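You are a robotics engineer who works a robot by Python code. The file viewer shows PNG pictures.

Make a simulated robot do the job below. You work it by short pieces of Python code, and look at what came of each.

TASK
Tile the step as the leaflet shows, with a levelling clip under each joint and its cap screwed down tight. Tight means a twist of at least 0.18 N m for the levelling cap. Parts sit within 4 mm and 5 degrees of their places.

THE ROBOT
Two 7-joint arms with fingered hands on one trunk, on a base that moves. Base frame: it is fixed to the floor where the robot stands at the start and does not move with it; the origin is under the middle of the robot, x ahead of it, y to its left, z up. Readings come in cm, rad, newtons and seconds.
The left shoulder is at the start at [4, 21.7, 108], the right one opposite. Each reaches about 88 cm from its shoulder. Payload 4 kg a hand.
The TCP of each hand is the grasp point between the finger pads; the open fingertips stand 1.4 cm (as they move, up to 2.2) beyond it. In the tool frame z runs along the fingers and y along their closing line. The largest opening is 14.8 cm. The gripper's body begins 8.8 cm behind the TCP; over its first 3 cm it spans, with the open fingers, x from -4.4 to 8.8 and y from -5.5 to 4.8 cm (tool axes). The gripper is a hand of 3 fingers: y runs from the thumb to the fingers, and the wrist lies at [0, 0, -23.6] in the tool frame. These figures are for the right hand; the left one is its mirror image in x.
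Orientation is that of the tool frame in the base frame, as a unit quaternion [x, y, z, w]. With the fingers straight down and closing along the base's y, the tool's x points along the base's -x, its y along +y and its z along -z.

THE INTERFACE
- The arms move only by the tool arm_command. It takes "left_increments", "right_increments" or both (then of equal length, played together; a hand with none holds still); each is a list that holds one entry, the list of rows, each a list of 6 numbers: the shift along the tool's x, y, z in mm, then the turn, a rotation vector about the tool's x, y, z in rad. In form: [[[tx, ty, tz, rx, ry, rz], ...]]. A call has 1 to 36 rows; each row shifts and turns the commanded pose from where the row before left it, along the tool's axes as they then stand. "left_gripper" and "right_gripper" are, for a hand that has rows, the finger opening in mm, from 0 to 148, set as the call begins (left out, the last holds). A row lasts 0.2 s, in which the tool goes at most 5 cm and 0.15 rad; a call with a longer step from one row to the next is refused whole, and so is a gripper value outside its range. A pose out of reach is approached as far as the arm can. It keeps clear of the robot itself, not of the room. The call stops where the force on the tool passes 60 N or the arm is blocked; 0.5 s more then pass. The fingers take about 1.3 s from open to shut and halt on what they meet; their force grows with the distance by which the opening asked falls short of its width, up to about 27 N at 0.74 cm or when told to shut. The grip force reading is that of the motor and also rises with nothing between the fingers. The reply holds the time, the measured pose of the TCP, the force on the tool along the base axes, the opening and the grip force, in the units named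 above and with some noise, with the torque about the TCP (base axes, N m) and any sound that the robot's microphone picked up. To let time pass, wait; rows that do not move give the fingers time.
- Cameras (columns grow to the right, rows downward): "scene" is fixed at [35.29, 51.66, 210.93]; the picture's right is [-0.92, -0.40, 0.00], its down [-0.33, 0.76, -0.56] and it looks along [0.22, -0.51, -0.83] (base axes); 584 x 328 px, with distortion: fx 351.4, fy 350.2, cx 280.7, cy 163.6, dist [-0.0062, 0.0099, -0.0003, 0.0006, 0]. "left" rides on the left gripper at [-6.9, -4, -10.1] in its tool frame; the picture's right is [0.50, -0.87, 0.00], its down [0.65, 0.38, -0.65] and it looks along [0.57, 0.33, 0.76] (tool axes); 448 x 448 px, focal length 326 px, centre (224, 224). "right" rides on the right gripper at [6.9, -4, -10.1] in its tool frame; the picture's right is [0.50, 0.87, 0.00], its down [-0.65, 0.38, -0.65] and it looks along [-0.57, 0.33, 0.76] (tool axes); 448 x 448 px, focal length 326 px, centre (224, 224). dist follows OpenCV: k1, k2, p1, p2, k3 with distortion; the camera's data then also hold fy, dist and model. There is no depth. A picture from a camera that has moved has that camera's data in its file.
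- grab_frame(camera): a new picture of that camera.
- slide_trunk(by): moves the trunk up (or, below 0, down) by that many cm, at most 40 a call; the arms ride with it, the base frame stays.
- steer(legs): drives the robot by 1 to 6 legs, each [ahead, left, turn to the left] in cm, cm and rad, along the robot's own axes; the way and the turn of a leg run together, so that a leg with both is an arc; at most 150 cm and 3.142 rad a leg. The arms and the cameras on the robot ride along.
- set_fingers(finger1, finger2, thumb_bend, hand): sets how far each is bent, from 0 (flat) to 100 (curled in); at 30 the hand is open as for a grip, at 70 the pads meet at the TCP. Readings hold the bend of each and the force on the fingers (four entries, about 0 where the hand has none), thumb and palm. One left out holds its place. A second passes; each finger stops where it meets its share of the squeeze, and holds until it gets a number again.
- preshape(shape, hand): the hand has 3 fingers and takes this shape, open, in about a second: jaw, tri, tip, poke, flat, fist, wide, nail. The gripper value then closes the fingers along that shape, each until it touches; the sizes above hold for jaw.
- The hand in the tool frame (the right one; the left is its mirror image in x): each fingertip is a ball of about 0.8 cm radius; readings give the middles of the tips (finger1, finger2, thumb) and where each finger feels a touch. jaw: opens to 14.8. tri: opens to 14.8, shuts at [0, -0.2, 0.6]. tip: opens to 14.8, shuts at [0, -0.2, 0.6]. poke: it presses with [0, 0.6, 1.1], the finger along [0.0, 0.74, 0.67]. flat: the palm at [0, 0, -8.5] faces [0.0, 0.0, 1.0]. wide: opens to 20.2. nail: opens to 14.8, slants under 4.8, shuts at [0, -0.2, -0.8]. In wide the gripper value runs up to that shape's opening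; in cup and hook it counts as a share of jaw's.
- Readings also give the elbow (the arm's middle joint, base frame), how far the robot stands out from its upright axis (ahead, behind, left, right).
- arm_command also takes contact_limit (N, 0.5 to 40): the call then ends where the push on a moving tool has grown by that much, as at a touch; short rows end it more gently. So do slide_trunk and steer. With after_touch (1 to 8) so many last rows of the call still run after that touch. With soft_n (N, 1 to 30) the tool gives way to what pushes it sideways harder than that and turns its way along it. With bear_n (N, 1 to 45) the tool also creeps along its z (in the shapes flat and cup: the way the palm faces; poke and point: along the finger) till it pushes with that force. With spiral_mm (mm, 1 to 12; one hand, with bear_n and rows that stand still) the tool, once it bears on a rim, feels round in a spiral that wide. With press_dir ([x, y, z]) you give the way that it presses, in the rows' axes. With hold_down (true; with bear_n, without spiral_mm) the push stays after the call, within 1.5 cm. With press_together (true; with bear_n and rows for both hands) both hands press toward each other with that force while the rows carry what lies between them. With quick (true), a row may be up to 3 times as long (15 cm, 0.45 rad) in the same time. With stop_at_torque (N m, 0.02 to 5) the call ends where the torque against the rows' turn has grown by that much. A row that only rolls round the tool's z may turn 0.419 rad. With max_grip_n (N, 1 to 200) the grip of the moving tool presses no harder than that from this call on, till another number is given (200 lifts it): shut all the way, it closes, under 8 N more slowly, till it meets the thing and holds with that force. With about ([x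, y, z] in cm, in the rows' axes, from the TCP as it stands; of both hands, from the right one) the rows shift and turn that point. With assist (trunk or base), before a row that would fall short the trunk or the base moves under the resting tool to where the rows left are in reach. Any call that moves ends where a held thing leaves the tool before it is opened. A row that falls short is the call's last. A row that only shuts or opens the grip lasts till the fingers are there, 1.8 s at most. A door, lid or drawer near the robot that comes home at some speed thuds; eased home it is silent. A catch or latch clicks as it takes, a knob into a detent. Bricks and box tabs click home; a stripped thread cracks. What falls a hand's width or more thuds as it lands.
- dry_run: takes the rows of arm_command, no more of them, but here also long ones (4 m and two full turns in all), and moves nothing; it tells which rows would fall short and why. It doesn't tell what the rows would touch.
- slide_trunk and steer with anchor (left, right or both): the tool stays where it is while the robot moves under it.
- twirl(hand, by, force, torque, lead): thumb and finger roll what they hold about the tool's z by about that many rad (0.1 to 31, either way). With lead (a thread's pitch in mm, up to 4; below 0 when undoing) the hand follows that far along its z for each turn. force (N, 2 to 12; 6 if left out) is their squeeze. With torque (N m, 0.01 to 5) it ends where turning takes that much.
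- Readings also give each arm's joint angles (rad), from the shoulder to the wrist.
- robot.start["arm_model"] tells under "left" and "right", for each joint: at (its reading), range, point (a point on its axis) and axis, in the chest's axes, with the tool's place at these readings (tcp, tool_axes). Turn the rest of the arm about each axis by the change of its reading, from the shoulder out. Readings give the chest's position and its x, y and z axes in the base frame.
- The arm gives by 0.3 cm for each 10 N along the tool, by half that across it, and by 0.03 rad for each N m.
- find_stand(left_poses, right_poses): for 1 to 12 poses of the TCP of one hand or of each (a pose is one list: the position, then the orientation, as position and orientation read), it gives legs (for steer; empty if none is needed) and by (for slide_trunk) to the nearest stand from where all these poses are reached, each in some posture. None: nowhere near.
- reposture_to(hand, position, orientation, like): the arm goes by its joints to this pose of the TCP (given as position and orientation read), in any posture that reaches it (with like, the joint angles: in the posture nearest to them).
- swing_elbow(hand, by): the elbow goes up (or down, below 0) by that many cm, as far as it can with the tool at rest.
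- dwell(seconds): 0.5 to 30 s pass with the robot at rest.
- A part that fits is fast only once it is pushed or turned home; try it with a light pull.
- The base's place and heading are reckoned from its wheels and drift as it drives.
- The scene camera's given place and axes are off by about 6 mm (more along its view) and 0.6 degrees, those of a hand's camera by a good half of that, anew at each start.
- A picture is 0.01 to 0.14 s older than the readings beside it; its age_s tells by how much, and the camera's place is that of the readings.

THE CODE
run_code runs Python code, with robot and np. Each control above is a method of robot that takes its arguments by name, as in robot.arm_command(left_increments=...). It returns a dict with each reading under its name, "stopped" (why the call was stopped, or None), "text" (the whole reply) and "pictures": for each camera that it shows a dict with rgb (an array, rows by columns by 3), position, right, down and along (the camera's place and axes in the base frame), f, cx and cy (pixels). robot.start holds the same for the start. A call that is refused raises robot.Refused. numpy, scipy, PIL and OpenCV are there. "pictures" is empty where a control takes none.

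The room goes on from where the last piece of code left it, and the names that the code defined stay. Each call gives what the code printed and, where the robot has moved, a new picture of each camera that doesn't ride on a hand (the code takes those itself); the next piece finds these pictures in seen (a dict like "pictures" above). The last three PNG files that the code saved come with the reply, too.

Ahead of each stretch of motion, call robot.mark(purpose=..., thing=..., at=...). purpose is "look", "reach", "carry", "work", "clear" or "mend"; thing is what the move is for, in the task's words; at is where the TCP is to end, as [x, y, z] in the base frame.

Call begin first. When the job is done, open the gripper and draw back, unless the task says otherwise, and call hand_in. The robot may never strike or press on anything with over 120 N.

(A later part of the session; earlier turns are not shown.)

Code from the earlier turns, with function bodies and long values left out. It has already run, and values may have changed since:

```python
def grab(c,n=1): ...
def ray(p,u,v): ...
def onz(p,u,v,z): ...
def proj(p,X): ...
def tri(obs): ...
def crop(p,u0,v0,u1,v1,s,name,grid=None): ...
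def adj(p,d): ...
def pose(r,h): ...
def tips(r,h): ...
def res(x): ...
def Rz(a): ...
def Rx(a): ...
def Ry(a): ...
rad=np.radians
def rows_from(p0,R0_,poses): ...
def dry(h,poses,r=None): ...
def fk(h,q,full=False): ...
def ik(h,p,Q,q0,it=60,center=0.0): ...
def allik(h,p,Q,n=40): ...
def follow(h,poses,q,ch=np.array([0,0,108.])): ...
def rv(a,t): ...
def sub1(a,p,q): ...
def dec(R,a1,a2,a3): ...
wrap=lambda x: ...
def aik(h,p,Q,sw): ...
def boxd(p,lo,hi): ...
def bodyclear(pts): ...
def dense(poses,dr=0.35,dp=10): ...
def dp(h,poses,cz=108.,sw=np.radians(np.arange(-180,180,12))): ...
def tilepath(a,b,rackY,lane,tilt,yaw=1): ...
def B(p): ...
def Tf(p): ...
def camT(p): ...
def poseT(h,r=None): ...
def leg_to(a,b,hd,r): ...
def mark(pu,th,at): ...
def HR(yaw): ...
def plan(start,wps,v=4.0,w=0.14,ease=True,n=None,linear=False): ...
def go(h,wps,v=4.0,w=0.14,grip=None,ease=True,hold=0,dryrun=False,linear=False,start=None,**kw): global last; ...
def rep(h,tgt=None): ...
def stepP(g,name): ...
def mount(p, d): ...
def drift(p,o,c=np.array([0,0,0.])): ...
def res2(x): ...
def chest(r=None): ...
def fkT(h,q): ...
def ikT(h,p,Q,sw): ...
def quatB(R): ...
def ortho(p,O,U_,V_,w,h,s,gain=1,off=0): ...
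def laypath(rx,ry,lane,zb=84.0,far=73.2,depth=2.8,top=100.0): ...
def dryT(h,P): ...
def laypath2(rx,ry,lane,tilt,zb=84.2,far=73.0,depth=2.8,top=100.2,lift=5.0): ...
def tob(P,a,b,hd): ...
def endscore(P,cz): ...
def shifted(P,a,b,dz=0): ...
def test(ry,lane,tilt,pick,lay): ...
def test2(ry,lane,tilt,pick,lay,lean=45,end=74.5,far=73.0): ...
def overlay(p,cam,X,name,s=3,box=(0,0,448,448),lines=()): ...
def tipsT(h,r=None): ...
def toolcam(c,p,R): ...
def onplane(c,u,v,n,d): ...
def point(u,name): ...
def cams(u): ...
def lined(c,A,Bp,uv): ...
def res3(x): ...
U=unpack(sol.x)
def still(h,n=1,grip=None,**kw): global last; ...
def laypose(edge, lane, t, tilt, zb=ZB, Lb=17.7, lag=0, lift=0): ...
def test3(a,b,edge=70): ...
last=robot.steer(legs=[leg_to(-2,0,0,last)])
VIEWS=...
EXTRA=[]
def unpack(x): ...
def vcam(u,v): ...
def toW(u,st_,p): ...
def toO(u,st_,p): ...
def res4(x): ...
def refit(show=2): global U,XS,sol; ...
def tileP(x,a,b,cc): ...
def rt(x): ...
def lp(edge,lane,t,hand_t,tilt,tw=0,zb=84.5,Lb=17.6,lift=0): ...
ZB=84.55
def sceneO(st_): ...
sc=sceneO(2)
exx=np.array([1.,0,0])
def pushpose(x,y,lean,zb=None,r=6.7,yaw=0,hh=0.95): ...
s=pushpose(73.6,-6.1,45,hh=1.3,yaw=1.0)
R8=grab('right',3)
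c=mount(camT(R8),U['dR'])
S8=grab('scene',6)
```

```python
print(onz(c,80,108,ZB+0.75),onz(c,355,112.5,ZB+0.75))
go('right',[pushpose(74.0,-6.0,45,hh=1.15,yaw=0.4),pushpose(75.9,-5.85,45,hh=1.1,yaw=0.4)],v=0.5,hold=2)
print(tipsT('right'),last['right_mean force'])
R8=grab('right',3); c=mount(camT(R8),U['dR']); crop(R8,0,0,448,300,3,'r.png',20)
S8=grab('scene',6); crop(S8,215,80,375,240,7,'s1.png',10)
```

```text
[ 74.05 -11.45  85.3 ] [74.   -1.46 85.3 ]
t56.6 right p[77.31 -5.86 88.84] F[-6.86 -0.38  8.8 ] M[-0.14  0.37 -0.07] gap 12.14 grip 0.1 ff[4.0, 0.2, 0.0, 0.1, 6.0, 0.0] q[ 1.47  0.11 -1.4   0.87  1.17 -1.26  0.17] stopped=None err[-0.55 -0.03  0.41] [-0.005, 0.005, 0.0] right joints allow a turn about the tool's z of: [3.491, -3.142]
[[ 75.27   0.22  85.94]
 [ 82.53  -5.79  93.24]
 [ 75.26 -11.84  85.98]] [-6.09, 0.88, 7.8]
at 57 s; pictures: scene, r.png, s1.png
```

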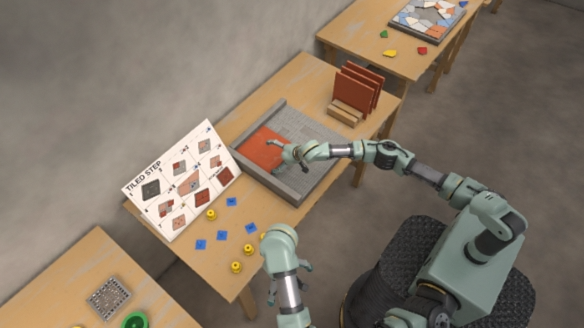

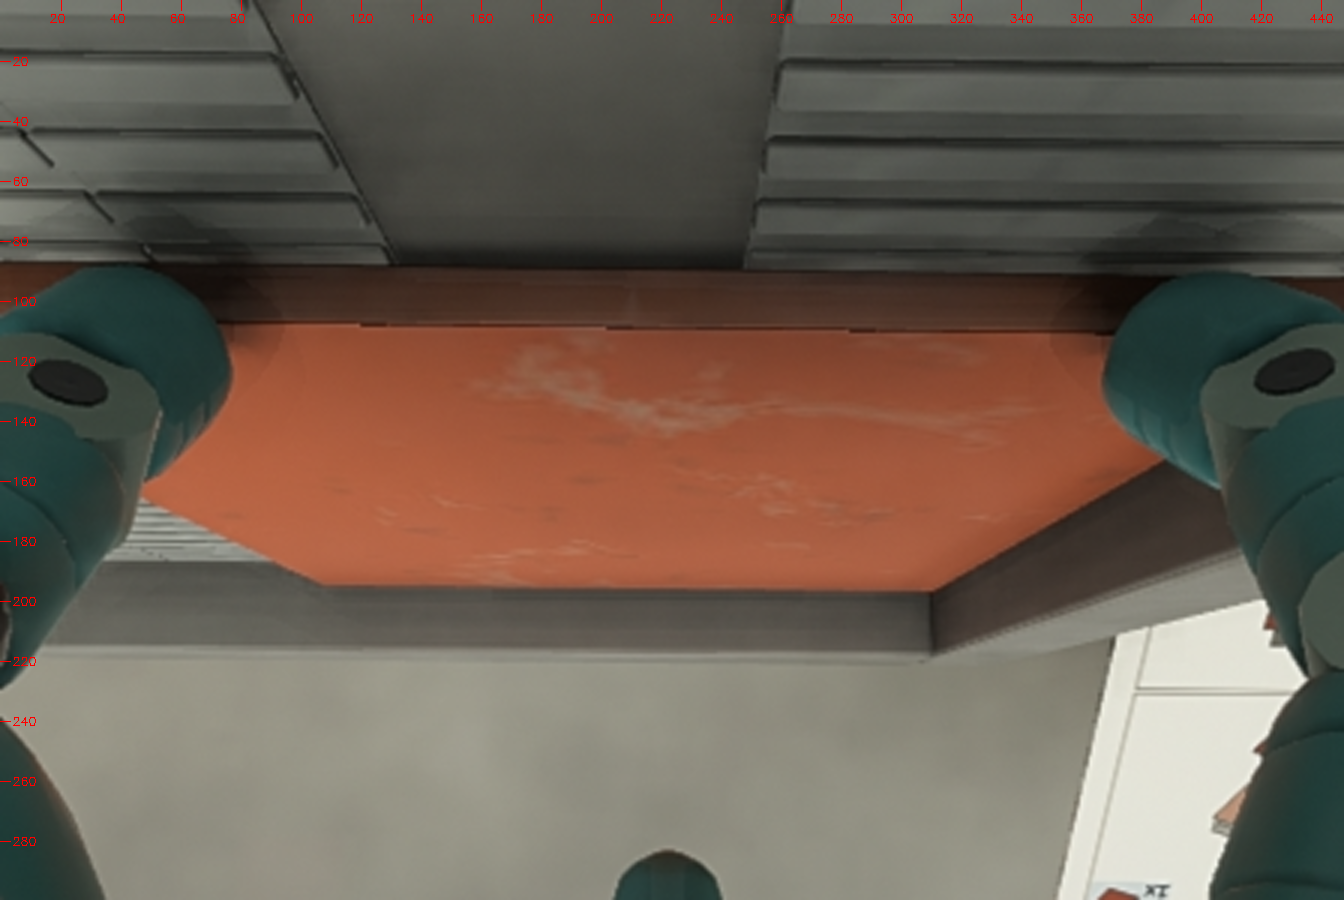

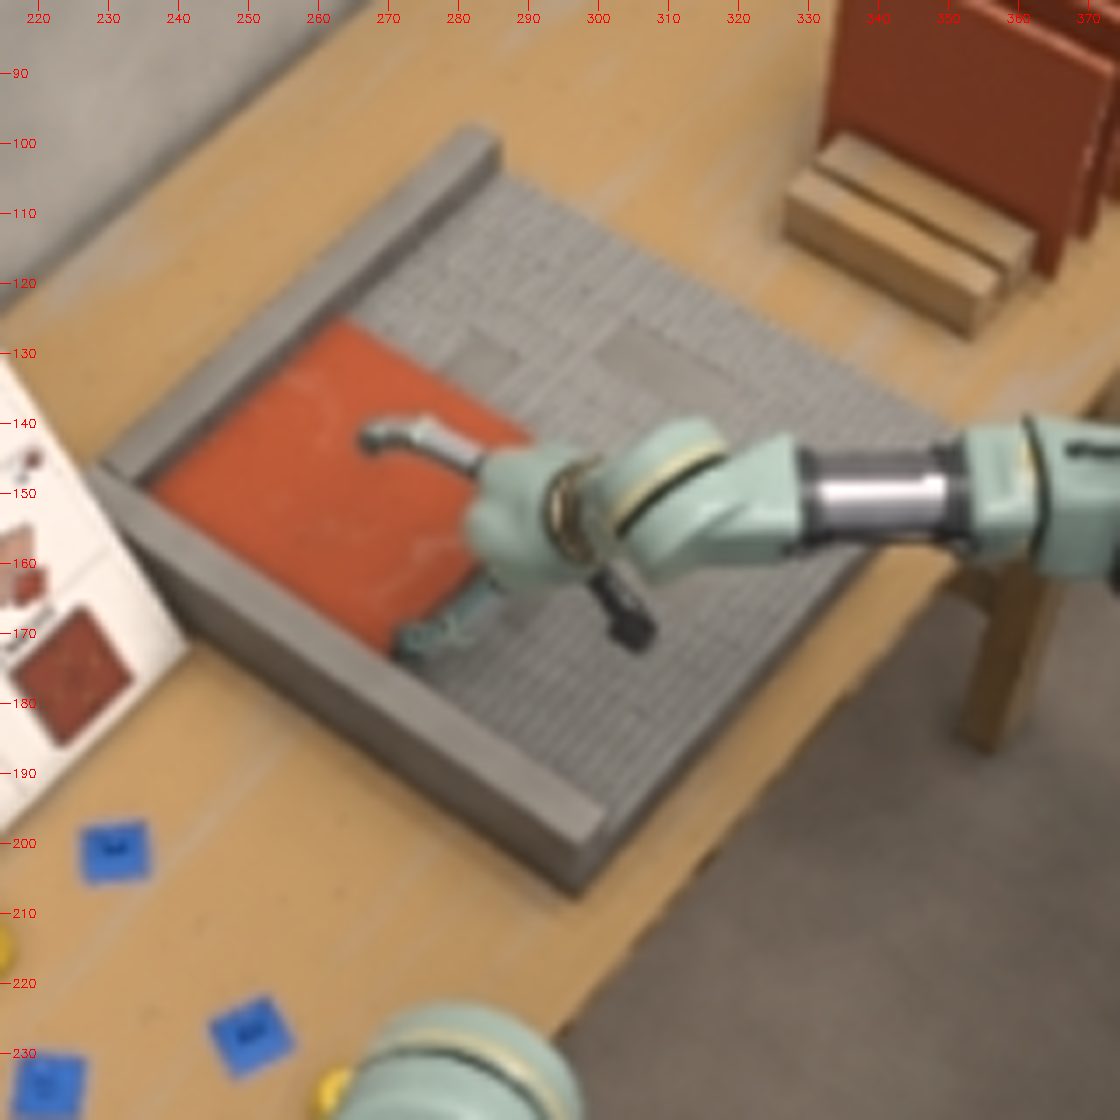

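```python
print(onz(c,80,107.3,ZB+0.75),onz(c,365,111,ZB+0.75))
s=pushpose(75.9,-5.85,45,hh=1.1,yaw=0.4)
go('right',[pushpose(76.5,-5.8,45,hh=1.0,yaw=0.4)],v=0.3,hold=2,start=s,ease=False)
print(tipsT('right'),last['right_mean force'])
R8=grab('right',3); c=mount(camT(R8),U['dR']); crop(R8,0,0,448,300,3,'r.png',20)
```

```text
[ 75.66 -11.04  85.3 ] [75.64 -0.83 85.3 ]
t58.2 right p[77.88 -5.96 88.93] F[-12.03  -0.81   8.5 ] M[-0.02  0.57 -0.08] gap 11.99 grip 0.0 ff[6.7, 0.1, 0.0, 0.1, 8.0, 0.0] q[ 1.47  0.09 -1.4   0.82  1.18 -1.24  0.14] stopped=None err[-0.58 -0.17  0.6 ] [0.002, 0.011, 0.001] right joints allow a turn about the tool's z of: [3.665, -3.142]
[[ 75.68  -0.23  86.1 ]
 [ 83.13  -5.92  93.29]
 [ 75.87 -11.82  86.11]] [-11.33, 2.88, 8.65]
at 58 s; pictures: scene, r.png
```

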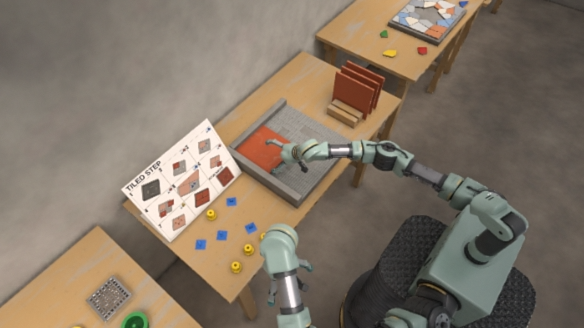

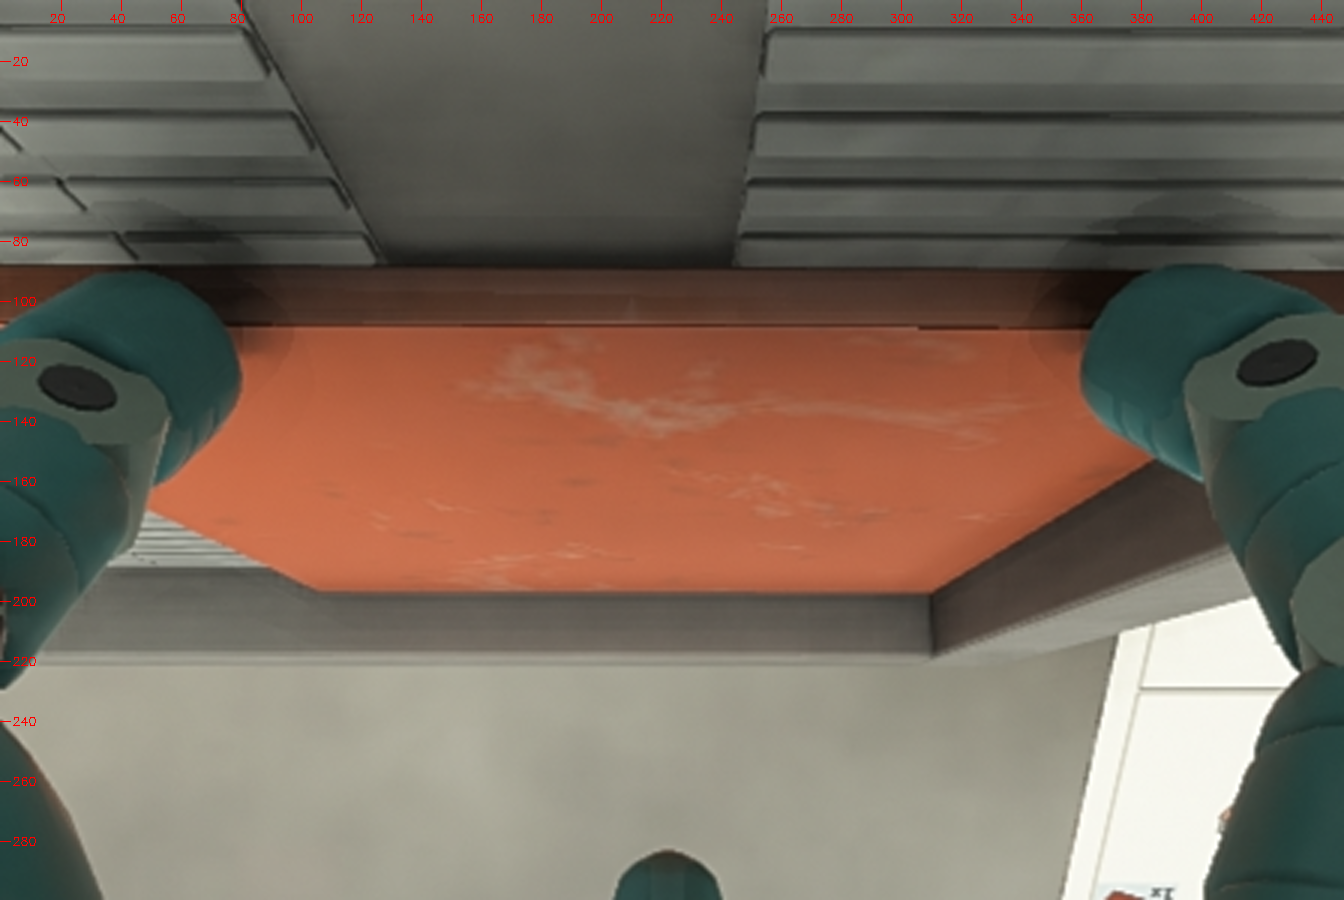

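```python
s=pushpose(76.5,-5.8,45,hh=1.0,yaw=0.4); p,R=s
mark('clear','first tile',[43.3,-37.4,109])
wp=[(p+[-2.5,0,1.5],R),(np.array([64,-14,99.]),Ry(-rad(28))@HR(-20)),(np.array([43.3,-37.4,109]),HR(0))]
go('right',wp,start=s,v=4.2,w=0.12)
mark('reach','levelling clip',[68,22,110])
last=robot.steer(legs=[leg_to(26,-15,0,last)]); rep('left'); rep('right'); print(last['robot x, y, heading'])
L9=grab('left',8); crop(L9,0,0,448,448,3,'l.png',20); R9=grab('right',8); crop(R9,0,0,448,448,3,'r.png',20)
```

```text
t62.4 right p[ 43.1  -37.6  108.78] F[ 0.19 -0.67 -0.2 ] M[-0.03  0.01  0.  ] gap 11.92 grip 0.0 ff[0.1, 0.1, 0.0, 0.0, 0.0, 0.1] q[ 2.37  0.95 -1.98  1.57  2.86 -2.31 -0.14] stopped=None err[-0.2  -0.2  -0.22] [-0.001, -0.01, -0.003] right joints allow a turn about the tool's z of: [3.491, -2.793]
t65.0 left p[ 69.09  22.09 109.96] F[ 0.36 -0.52  0.2 ] M[0.01 0.02 0.  ] gap 14.78 grip 0.0 ff[0.0, 0.0, 0.0, 0.0, 0.0, 0.0] q[ 2.29  1.02 -1.76  1.65 -2.19  2.58  1.55] stopped=None
t65.0 right p[ 71.9  -52.9  108.64] F[-0.27  0.23 -0.8 ] M[0.   0.03 0.01] gap 11.92 grip 0.1 ff[0.0, 0.1, 0.0, 0.0, 0.0, 0.0] q[ 2.37  0.95 -1.98  1.57  2.86 -2.31 -0.14] stopped=None
[21.26, -21.49, -0.279]
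at 65 s; pictures: scene, l.png, r.png
```

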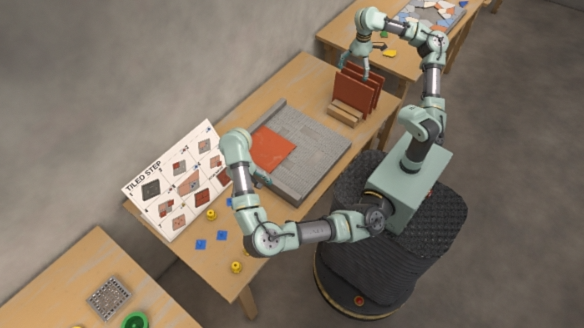

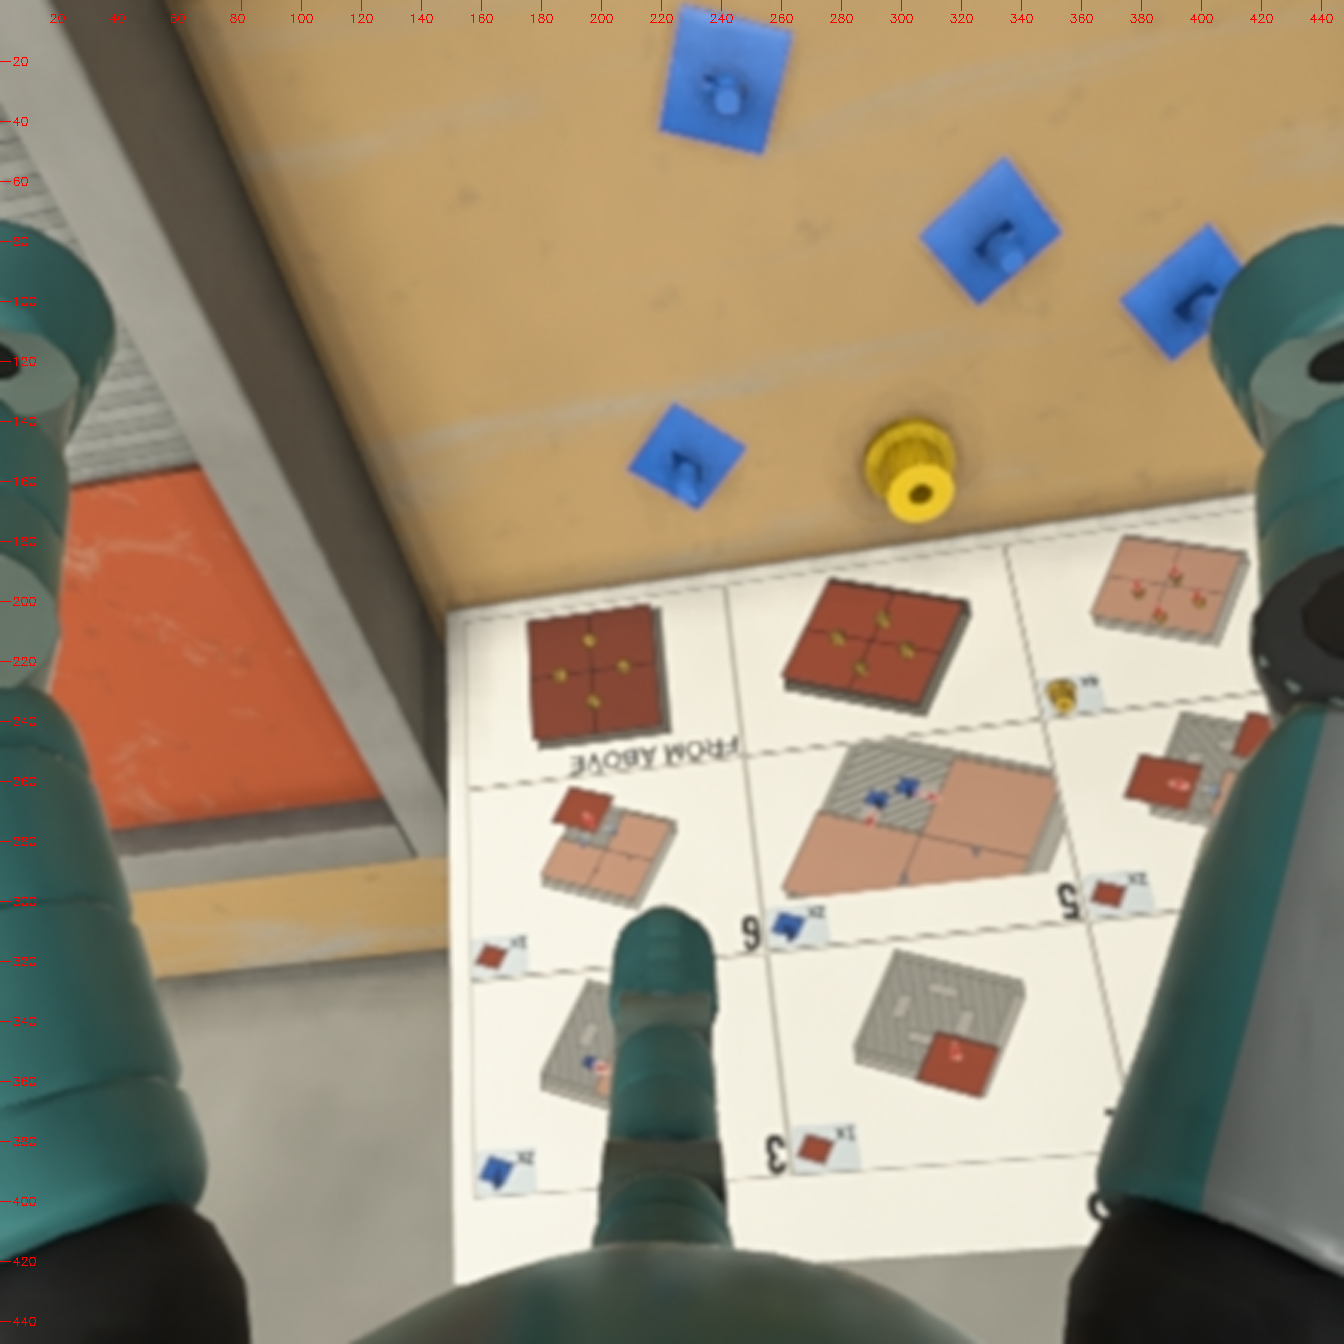

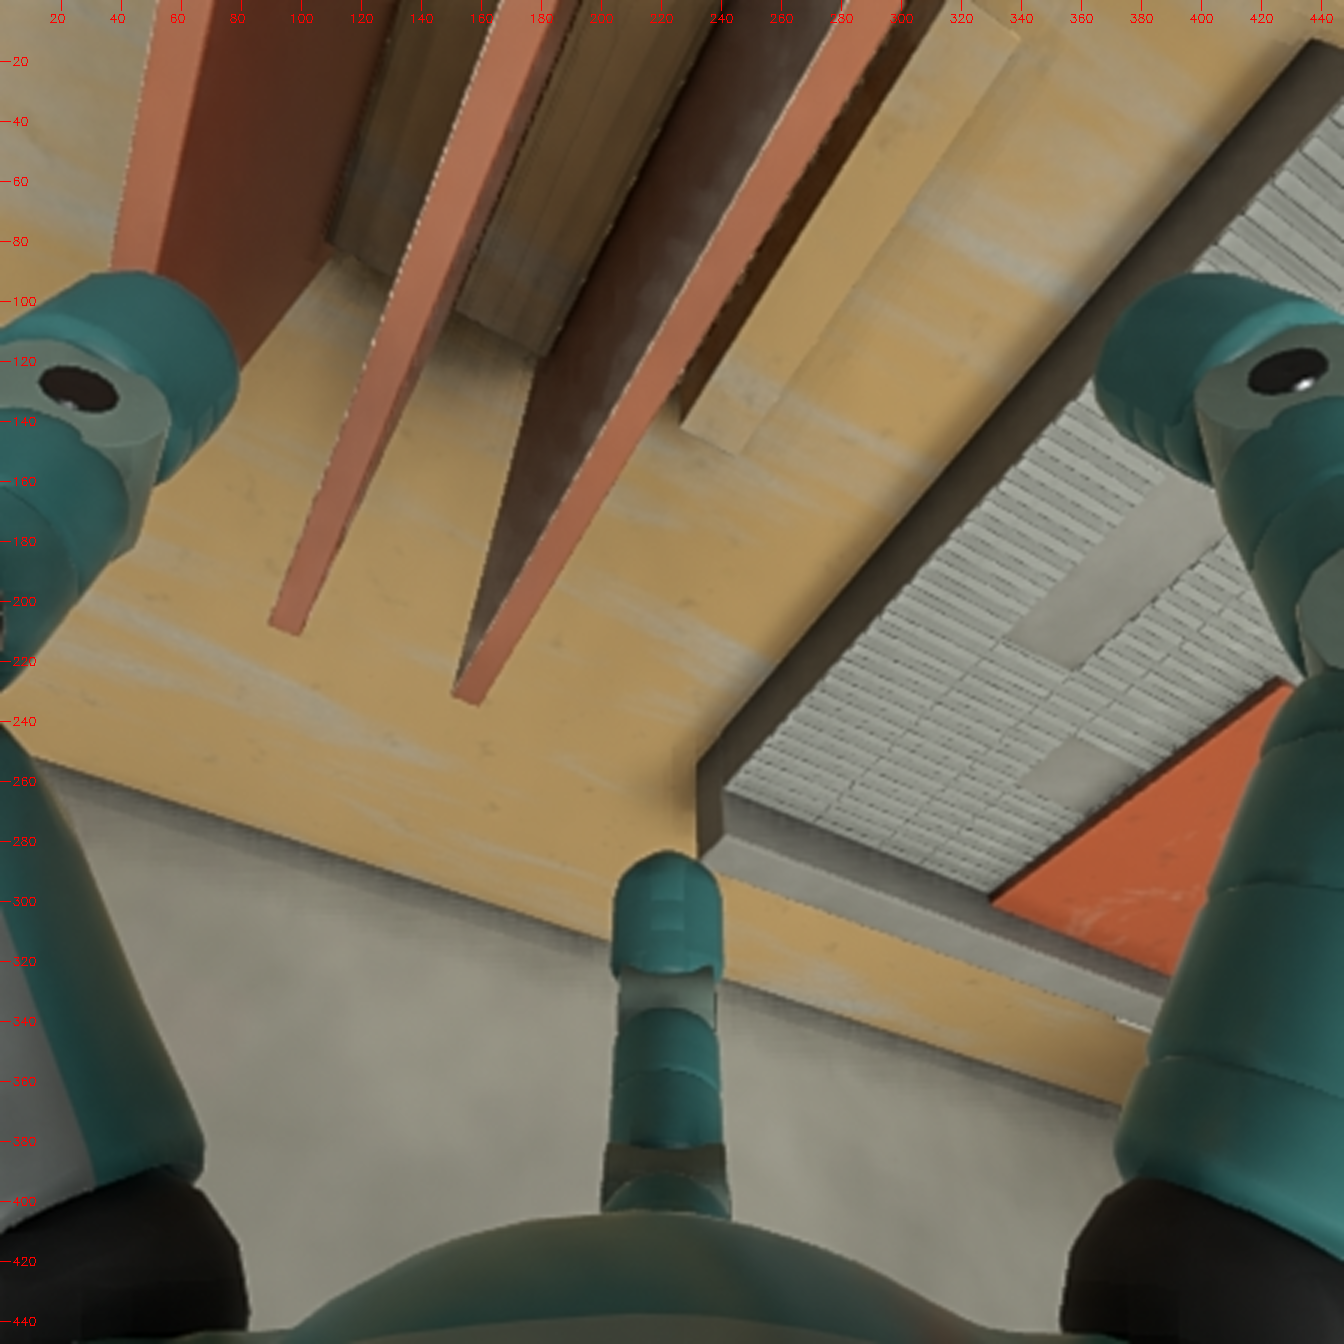

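```python
Lt9,Rt9=camT(L9),camT(R9)
VIEWS+=[dict(c='R',cam=Rt9,st=3,ob={'nr bot':(436.7,12.3),'fr bed':(240.5,262),'fr in top':(240.5,278),'R fr':(333.5,211.5),'R fl':(356.5,222.5),'F nr':(357,245.5),'F fr':(337.5,261),'t2 ft':(154.8,232.6),'t3 ft':(94.5,209.3)}),
 dict(c='L',cam=Lt9,st=3,ob={'capA':(306.3,164),'clipB':(241.3,26.8),'clipC':(329.7,77),'clipA':(228.3,152),'in top':(132.5,274)})]
NST=4; refit()
cL=mount(Lt9,U['dL']); ZT=U['g'][3]-U['g'][4]; print(ZT)
for nm,cs in {'B':[(226.3,0.8),(263.5,10.5),(253.8,51),(219.3,42.8)],'C':[(334,51.5),(353.5,77),(325.8,101),(306,78.5)],'A':[(224.3,133.7),(248.5,149),(231.8,169.7),(208.5,155.7)]}.items():
    X=np.array([onz(cL,*uv,ZT+0.2) for uv in cs]); e=np.roll(X,-1,0)-X; print(nm,X.mean(0),np.linalg.norm(e,axis=1),np.degrees(np.arctan2(e[:,1],e[:,0])))
crop(L9,200,0,420,180,6,'l.png',10)
```

```text
cost 114.4 366
g [95.908  2.78   0.005 84.452  3.777  2.911 38.08   2.77  20.213 10.073  4.904  2.093]
dR [ 0.002 -0.085 -0.495 -0.004  0.005 -0.003]
dL [-0.142 -0.053 -0.347 -0.001  0.005 -0.006]
ods [array([ 0.223, -0.494,  0.001]), array([0., 0., 0.]), array([-0.09 , -0.095, -0.003]), array([-1.066, -0.441,  0.008])]
R 1.39 [('nr bot', array([5.8, 0.1])), ('R fr', array([1.5, 0.2]))]
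L 0.43 []
80.67442282901543
B [68.03 23.67 80.87] [3.88 3.82 3.85 3.83] [  67.9   -21.48 -111.87  158.97]
C [74.78 33.04 80.87] [3.87 3.79 3.81 3.83] [  36.85  -53.45 -142.52  127.46]
A [82.22 19.99 80.87] [3.89 3.87 3.86 3.83] [  46.19  -44.17 -134.3   136.19]
at 65 s; pictures: l.png
```

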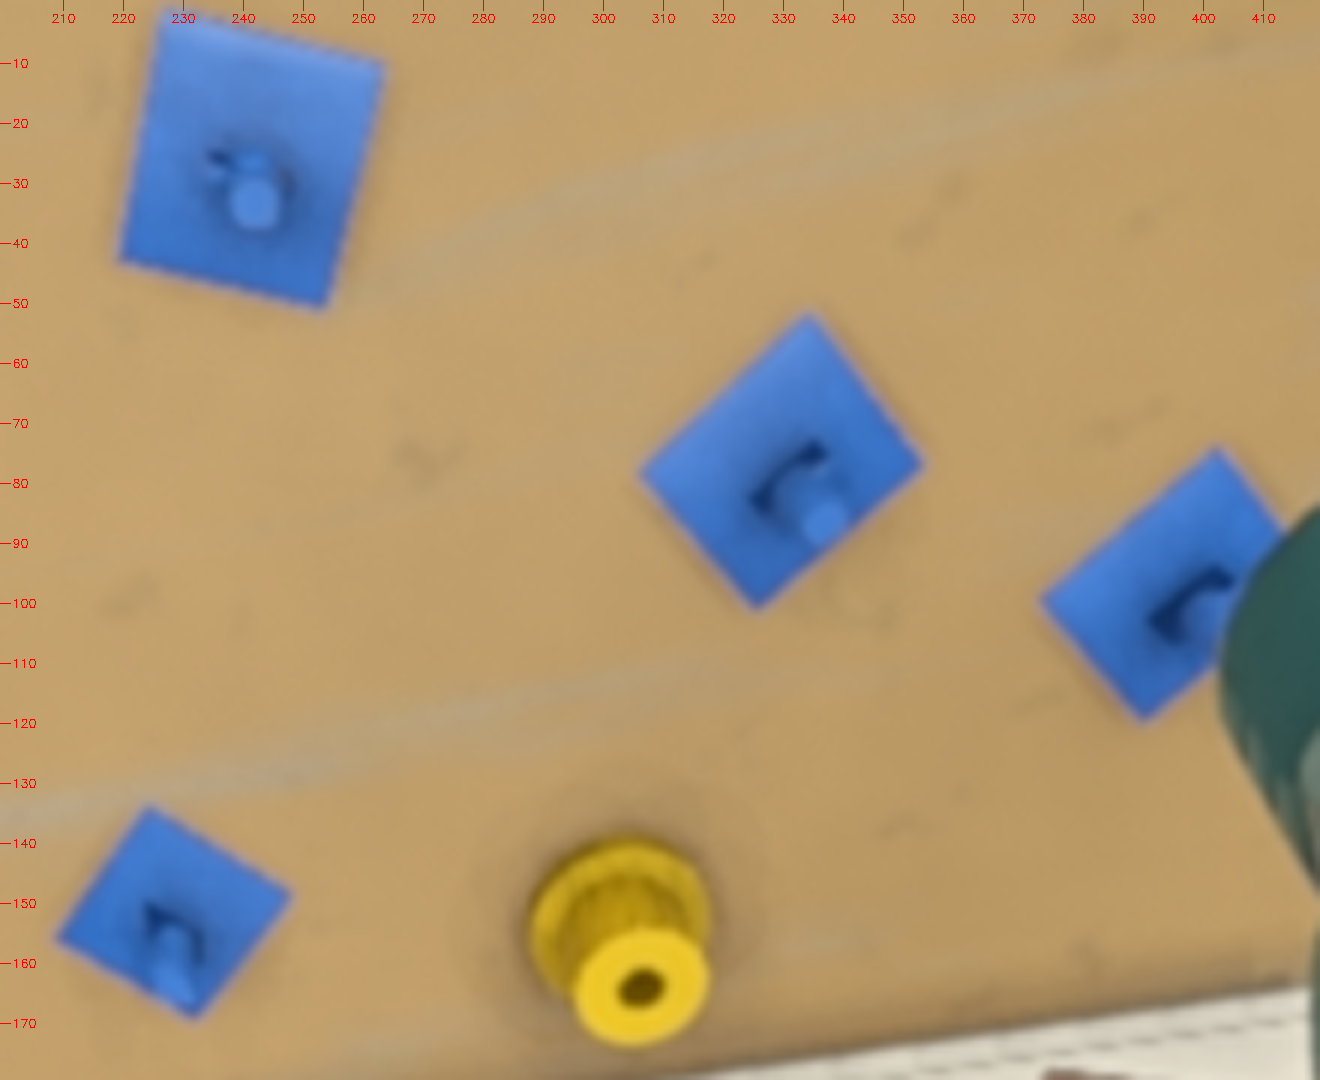

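```python
c2=vcam(U,VIEWS[5]); c9=vcam(U,VIEWS[-1])
for a,b in [((262.3,217),(241.7,33.2)),((326.5,242.5),(337,86.5))]: print('stem top',tri([(c2,*a),(c9,*b)]))
mark('reach','levelling clip',[68.0,23.7,83.9])
go('left',[((68.03,23.67,89.0),HR(188))],v=3.5,grip=32,hold=1)
print(last['left_fingertips'])
L10=grab('left',6); Lt10=camT(L10); cL=mount(Lt10,U['dL'])
def sq(cx,cy,z,ang,a=3.8,b=3.8): 
    R=Rz(rad(ang)); return np.array([[cx,cy,z]+R@np.array([sx*a/2,sy*b/2,0]) for sx,sy in [(1,1),(1,-1),(-1,-1),(-1,1),(1,1)]])
overlay(L10,cL,tipsT('left'),'l.png',s=4,box=(60,30,380,330),lines=[sq(68.03,23.67,ZT+0.2,68.3)])
```

```text
stem top (array([66.85, 23.75, 83.52]), [0.016899373050904814, 0.016899373050910833])
stem top (array([73.54, 33.23, 83.69]), [0.07041695662028005, 0.07041695662026594])
t68.2 left p[68.05 23.47 89.19] F[0.46 0.96 0.  ] M[-0.01  0.03  0.02] gap 3.17 grip 0.1 ff[0.1, 0.0, 0.1, 0.0, 0.0, 0.1] q[ 1.75  1.24 -1.62  1.97 -2.15  2.04  1.77] stopped=None err[ 0.02 -0.2   0.19] [0.001, 0.006, 0.002] left joints allow a turn about the tool's z of: [4.887, -1.222]
[[-2.08, 1.14, 0.59], [1.99, 1.21, 0.65], [-0.08, -2.43, 0.59]]
at 68 s; pictures: scene, l.png
```

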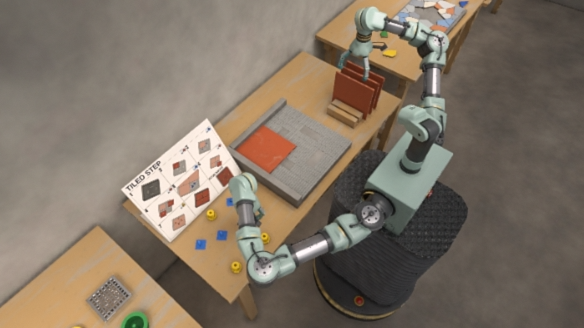

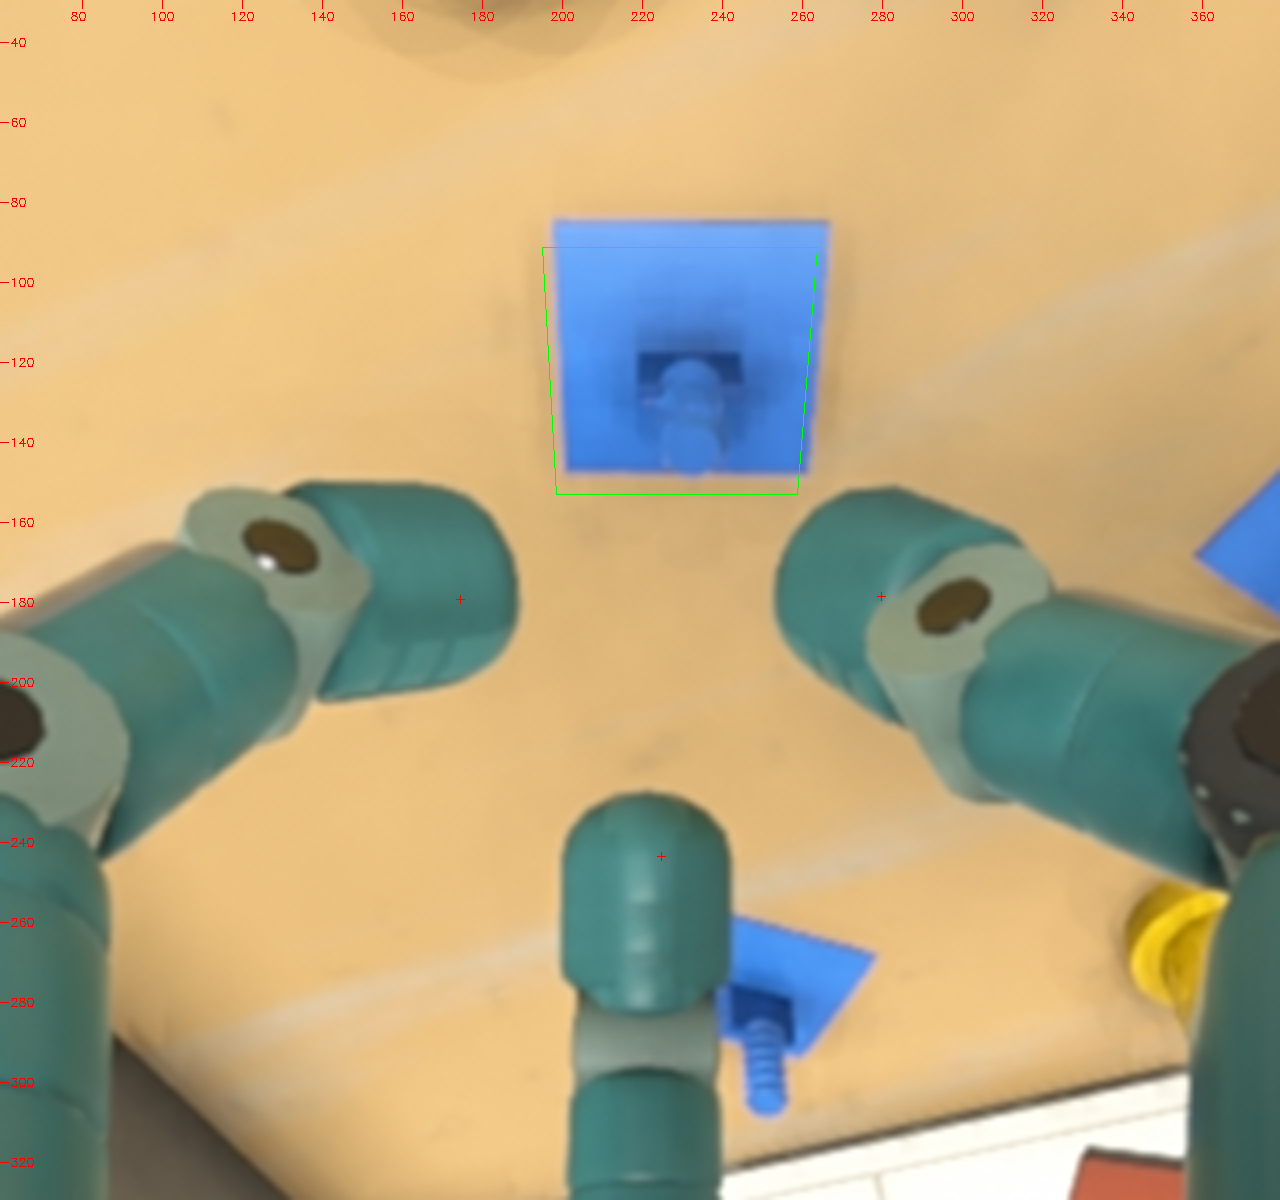

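```python
def grab(c,n=1):
    ims=[];ps=[]
    for i in range(n):
        p=robot.grab_frame(camera=c)['pictures'][c]; ims.append(p['rgb'].astype(np.float32)); ps.append(p)
    p=dict(p); p['f32']=np.mean(ims,0); p['rgb']=np.clip(p['f32'],0,255).astype(np.uint8)
    for k in ['position','right','down','along']: p[k]=np.mean([q[k] for q in ps],0)
    p['sd']=(np.std([q['position'] for q in ps],0),np.std([q['along'] for q in ps],0))
    return p
L10=grab('left',8); print(L10['sd']); Lt10=camT(L10)
def tcp_from_cam(c,h):
    sx=-1 if h=='left' else 1
    al=np.array([-sx*0.5668,0.3276,0.7559]); rt=np.array([0.5,sx*0.866,0]); al/=np.linalg.norm(al); rt-=al*(al@rt); rt/=np.linalg.norm(rt)
    M=np.c_[c['right'],c['down'],c['along']]@np.c_[rt,np.cross(al,rt),al].T
    return c['position']-M@np.array([sx*6.9,-4,-10.1]),M
print(tcp_from_cam(Lt10,'left'),poseT('left'))
def diag(cs):
    h=lambda p:np.r_[p,1]; x=np.cross(np.cross(h(cs[0]),h(cs[2])),np.cross(h(cs[1]),h(cs[3]))); return tuple(x[:2]/x[2])
cs=[(197.5,84),(267,84.5),(261.5,147.7),(200.7,147.3)]
VIEWS.append(dict(c='L',cam=Lt10,st=3,ob={'clipB':diag(cs),'clipA':(249.5,276.5)}))
pl,Rl=tcp_from_cam(Lt10,'left'); tipL=pl+Rl@np.array([2.05,1.18,0.6]); tipL2=pl+Rl@np.array([-2.05,1.18,0.6]); tipL3=pl+Rl@np.array([0,-2.37,0.6])
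EXTRA.append(lambda u:[(proj(mount(Lt10,u['dL']),tipL)[0,0]-221.0)/0.5,(proj(mount(Lt10,u['dL']),[tipL2,tipL3])[:,0].mean()-221.0)/1.0])
VIEWS[-3]['ob'].pop('nr bot',None)
refit(3); cL=mount(Lt10,U['dL']); ZT=U['g'][3]-U['g'][4]
X=np.array([onz(cL,*uv,ZT+0.2) for uv in cs]); e=np.roll(X,-1,0)-X; print(X.mean(0),np.linalg.norm(e,axis=1),np.degrees(np.arctan2(e[:,1],e[:,0])))
print(proj(cL,[tipL,tipL2,tipL3]),proj(Lt10,[tipL,tipL2,tipL3]))
```

```text
(array([0., 0., 0.]), array([0., 0., 0.]))
(array([68.05, 23.43, 88.98]), array([[ 0.99,  0.14, -0.  ],
       [ 0.14, -0.99, -0.  ],
       [-0.01, -0.  , -1.  ]])) (array([68.05, 23.47, 89.19]), array([[ 0.99,  0.14, -0.01],
       [ 0.14, -0.99,  0.  ],
       [-0.01, -0.  , -1.  ]]))
cost 117.0 370
g [96.098  2.92   0.004 84.263  3.793  2.954 38.18   2.785 20.268 10.092  4.923  2.095]
dR [ 0.025 -0.254 -0.426 -0.005  0.005 -0.003]
dL [-0.011  0.149 -0.53   0.003  0.008 -0.003]
ods [array([ 0.291, -0.287, -0.001]), array([0., 0., 0.]), array([-0.072,  0.028, -0.003]), array([-0.926, -0.402,  0.007])]
R 0.64 [('R fr', array([1.9, 0.3]))]
L 0.38 []
L 0.76 [('clipA', array([-0.8,  1.2]))]
[67.94 24.1  80.67] [3.89 3.88 3.88 3.88] [  67.91  -21.94 -112.13  158.32]
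[[221.31 239.06]
 [170.36 174.48]
 [272.49 174.9 ]] [[223.84 241.81]
 [170.55 175.4 ]
 [277.04 175.39]]
at 68 s; pictures: none, as the robot has not moved
```

```python
def height_at(c,u,v,xy):
    o,d=ray(c,u,v); t=((np.array(xy)-o[:2])@d[:2])/(d[:2]@d[:2]); return o+t*d
Xc=X.mean(0)
print('stem top',height_at(cL,232.5,141,Xc[:2]),'blade top',height_at(cL,232,129,Xc[:2]))
XA=onz(cL,249.5,276.5,ZT+0.2); print(XA,'A top',height_at(cL,251,304.5,XA[:2]),'A blade top',height_at(cL,250,286.5,XA[:2]))
crop(L10,190,70,290,160,10,'l.png',10); crop(L10,220,245,290,320,12,'l2.png',10)
```

```text
stem top [67.94 24.08 83.71] blade top [67.94 24.09 82.22]
[82.05 20.43 80.67] A top [82.04 20.38 83.63] A blade top [82.05 20.41 81.78]
at 68 s; pictures: l.png, l2.png
```

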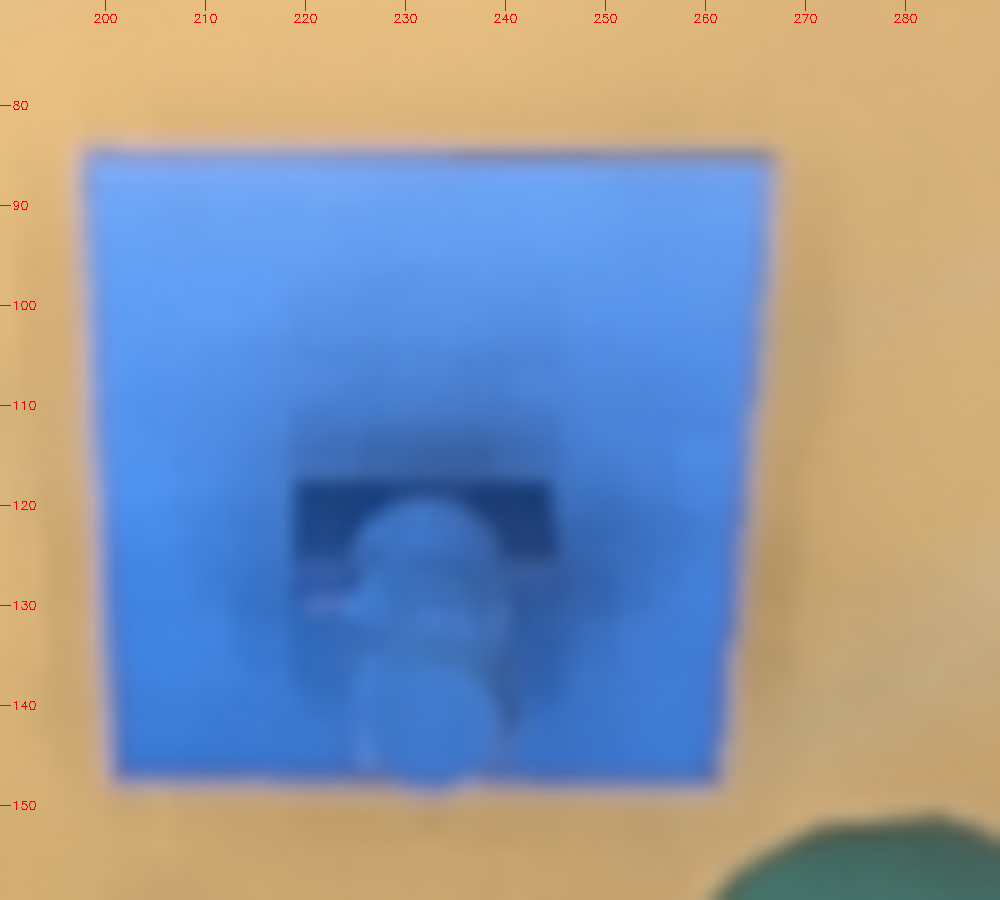

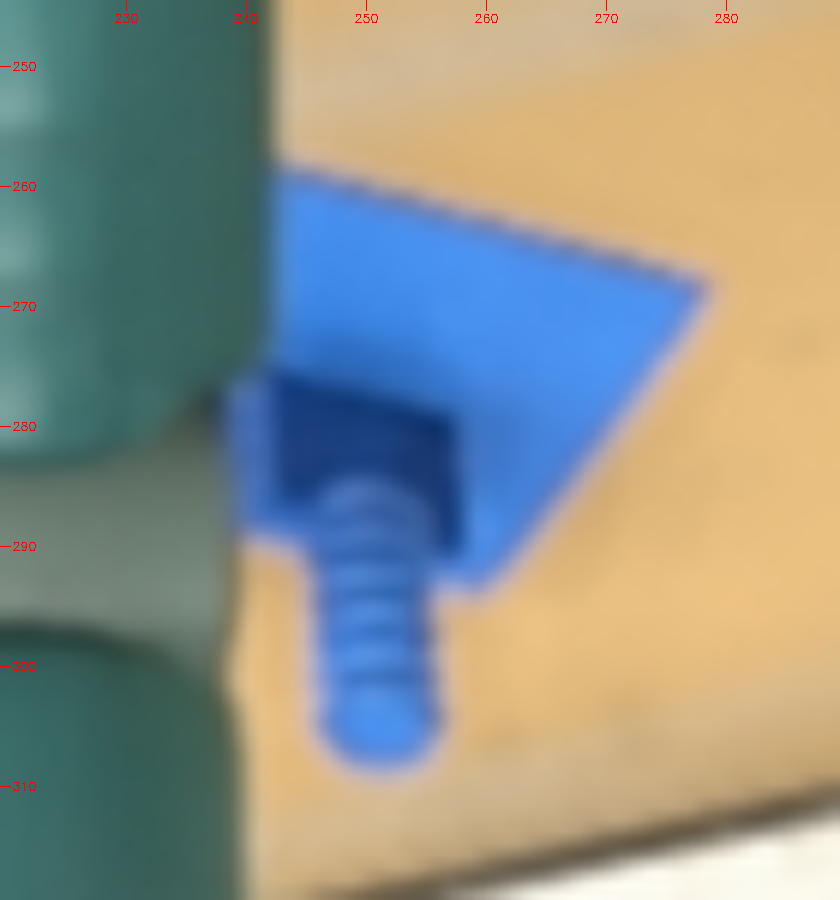

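```python
def true_pose(h):
    c=camT(robot.grab_frame(camera=h)['pictures'][h]); return tcp_from_cam(c,h)
go('left',[((67.94,24.1,86.0),HR(188)),((67.94,24.1,83.55),HR(188))],v=1.6,start=true_pose('left'))
print(true_pose('left')[0])
L11=grab('left',3); crop(L11,100,80,350,300,4,'l2.png',10)
still('left',6,0,max_grip_n=10); print(last.get('left_touch'))
L12=grab('left',3); crop(L12,100,80,350,300,4,'l.png',10)
```

```text
t69.8 left p[68.11 24.32 83.83] F[ 0.69  0.51 -0.7 ] M[-0.02  0.02  0.02] gap 3.17 grip 0.0 ff[0.0, 0.1, 0.0, 0.0, 0.0, 0.1] q[ 1.6   1.27 -1.63  1.99 -2.17  1.86  1.84] stopped=None err[0.17 0.22 0.28] [-0.001, -0.006, 0.0] left joints allow a turn about the tool's z of: [4.887, -1.222]
[67.85 24.08 83.53]
t71.9 left p[68.1  24.32 83.83] F[ 0.44 -0.08  0.1 ] M[-0.    0.01 -0.01] gap 0.59 grip 9.9 ff[8.5, 8.7, 0.0, 0.0, 8.4, 0.1] q[ 1.6   1.27 -1.63  1.99 -2.17  1.86  1.84] stopped=None left joints allow a turn about the tool's z of: [4.887, -1.222]
[[-0.85, 0.53, 0.52], [0.95, 0.56, 0.53], [-0.04, -0.82, 0.61]] [69.0, 69.0, 69.0]
[[-0.42, 0.42, 0.48], [0.37, 0.42, 0.48], [-0.04, -0.22, 0.5]]
at 72 s; pictures: scene, l2.png, l.png
```

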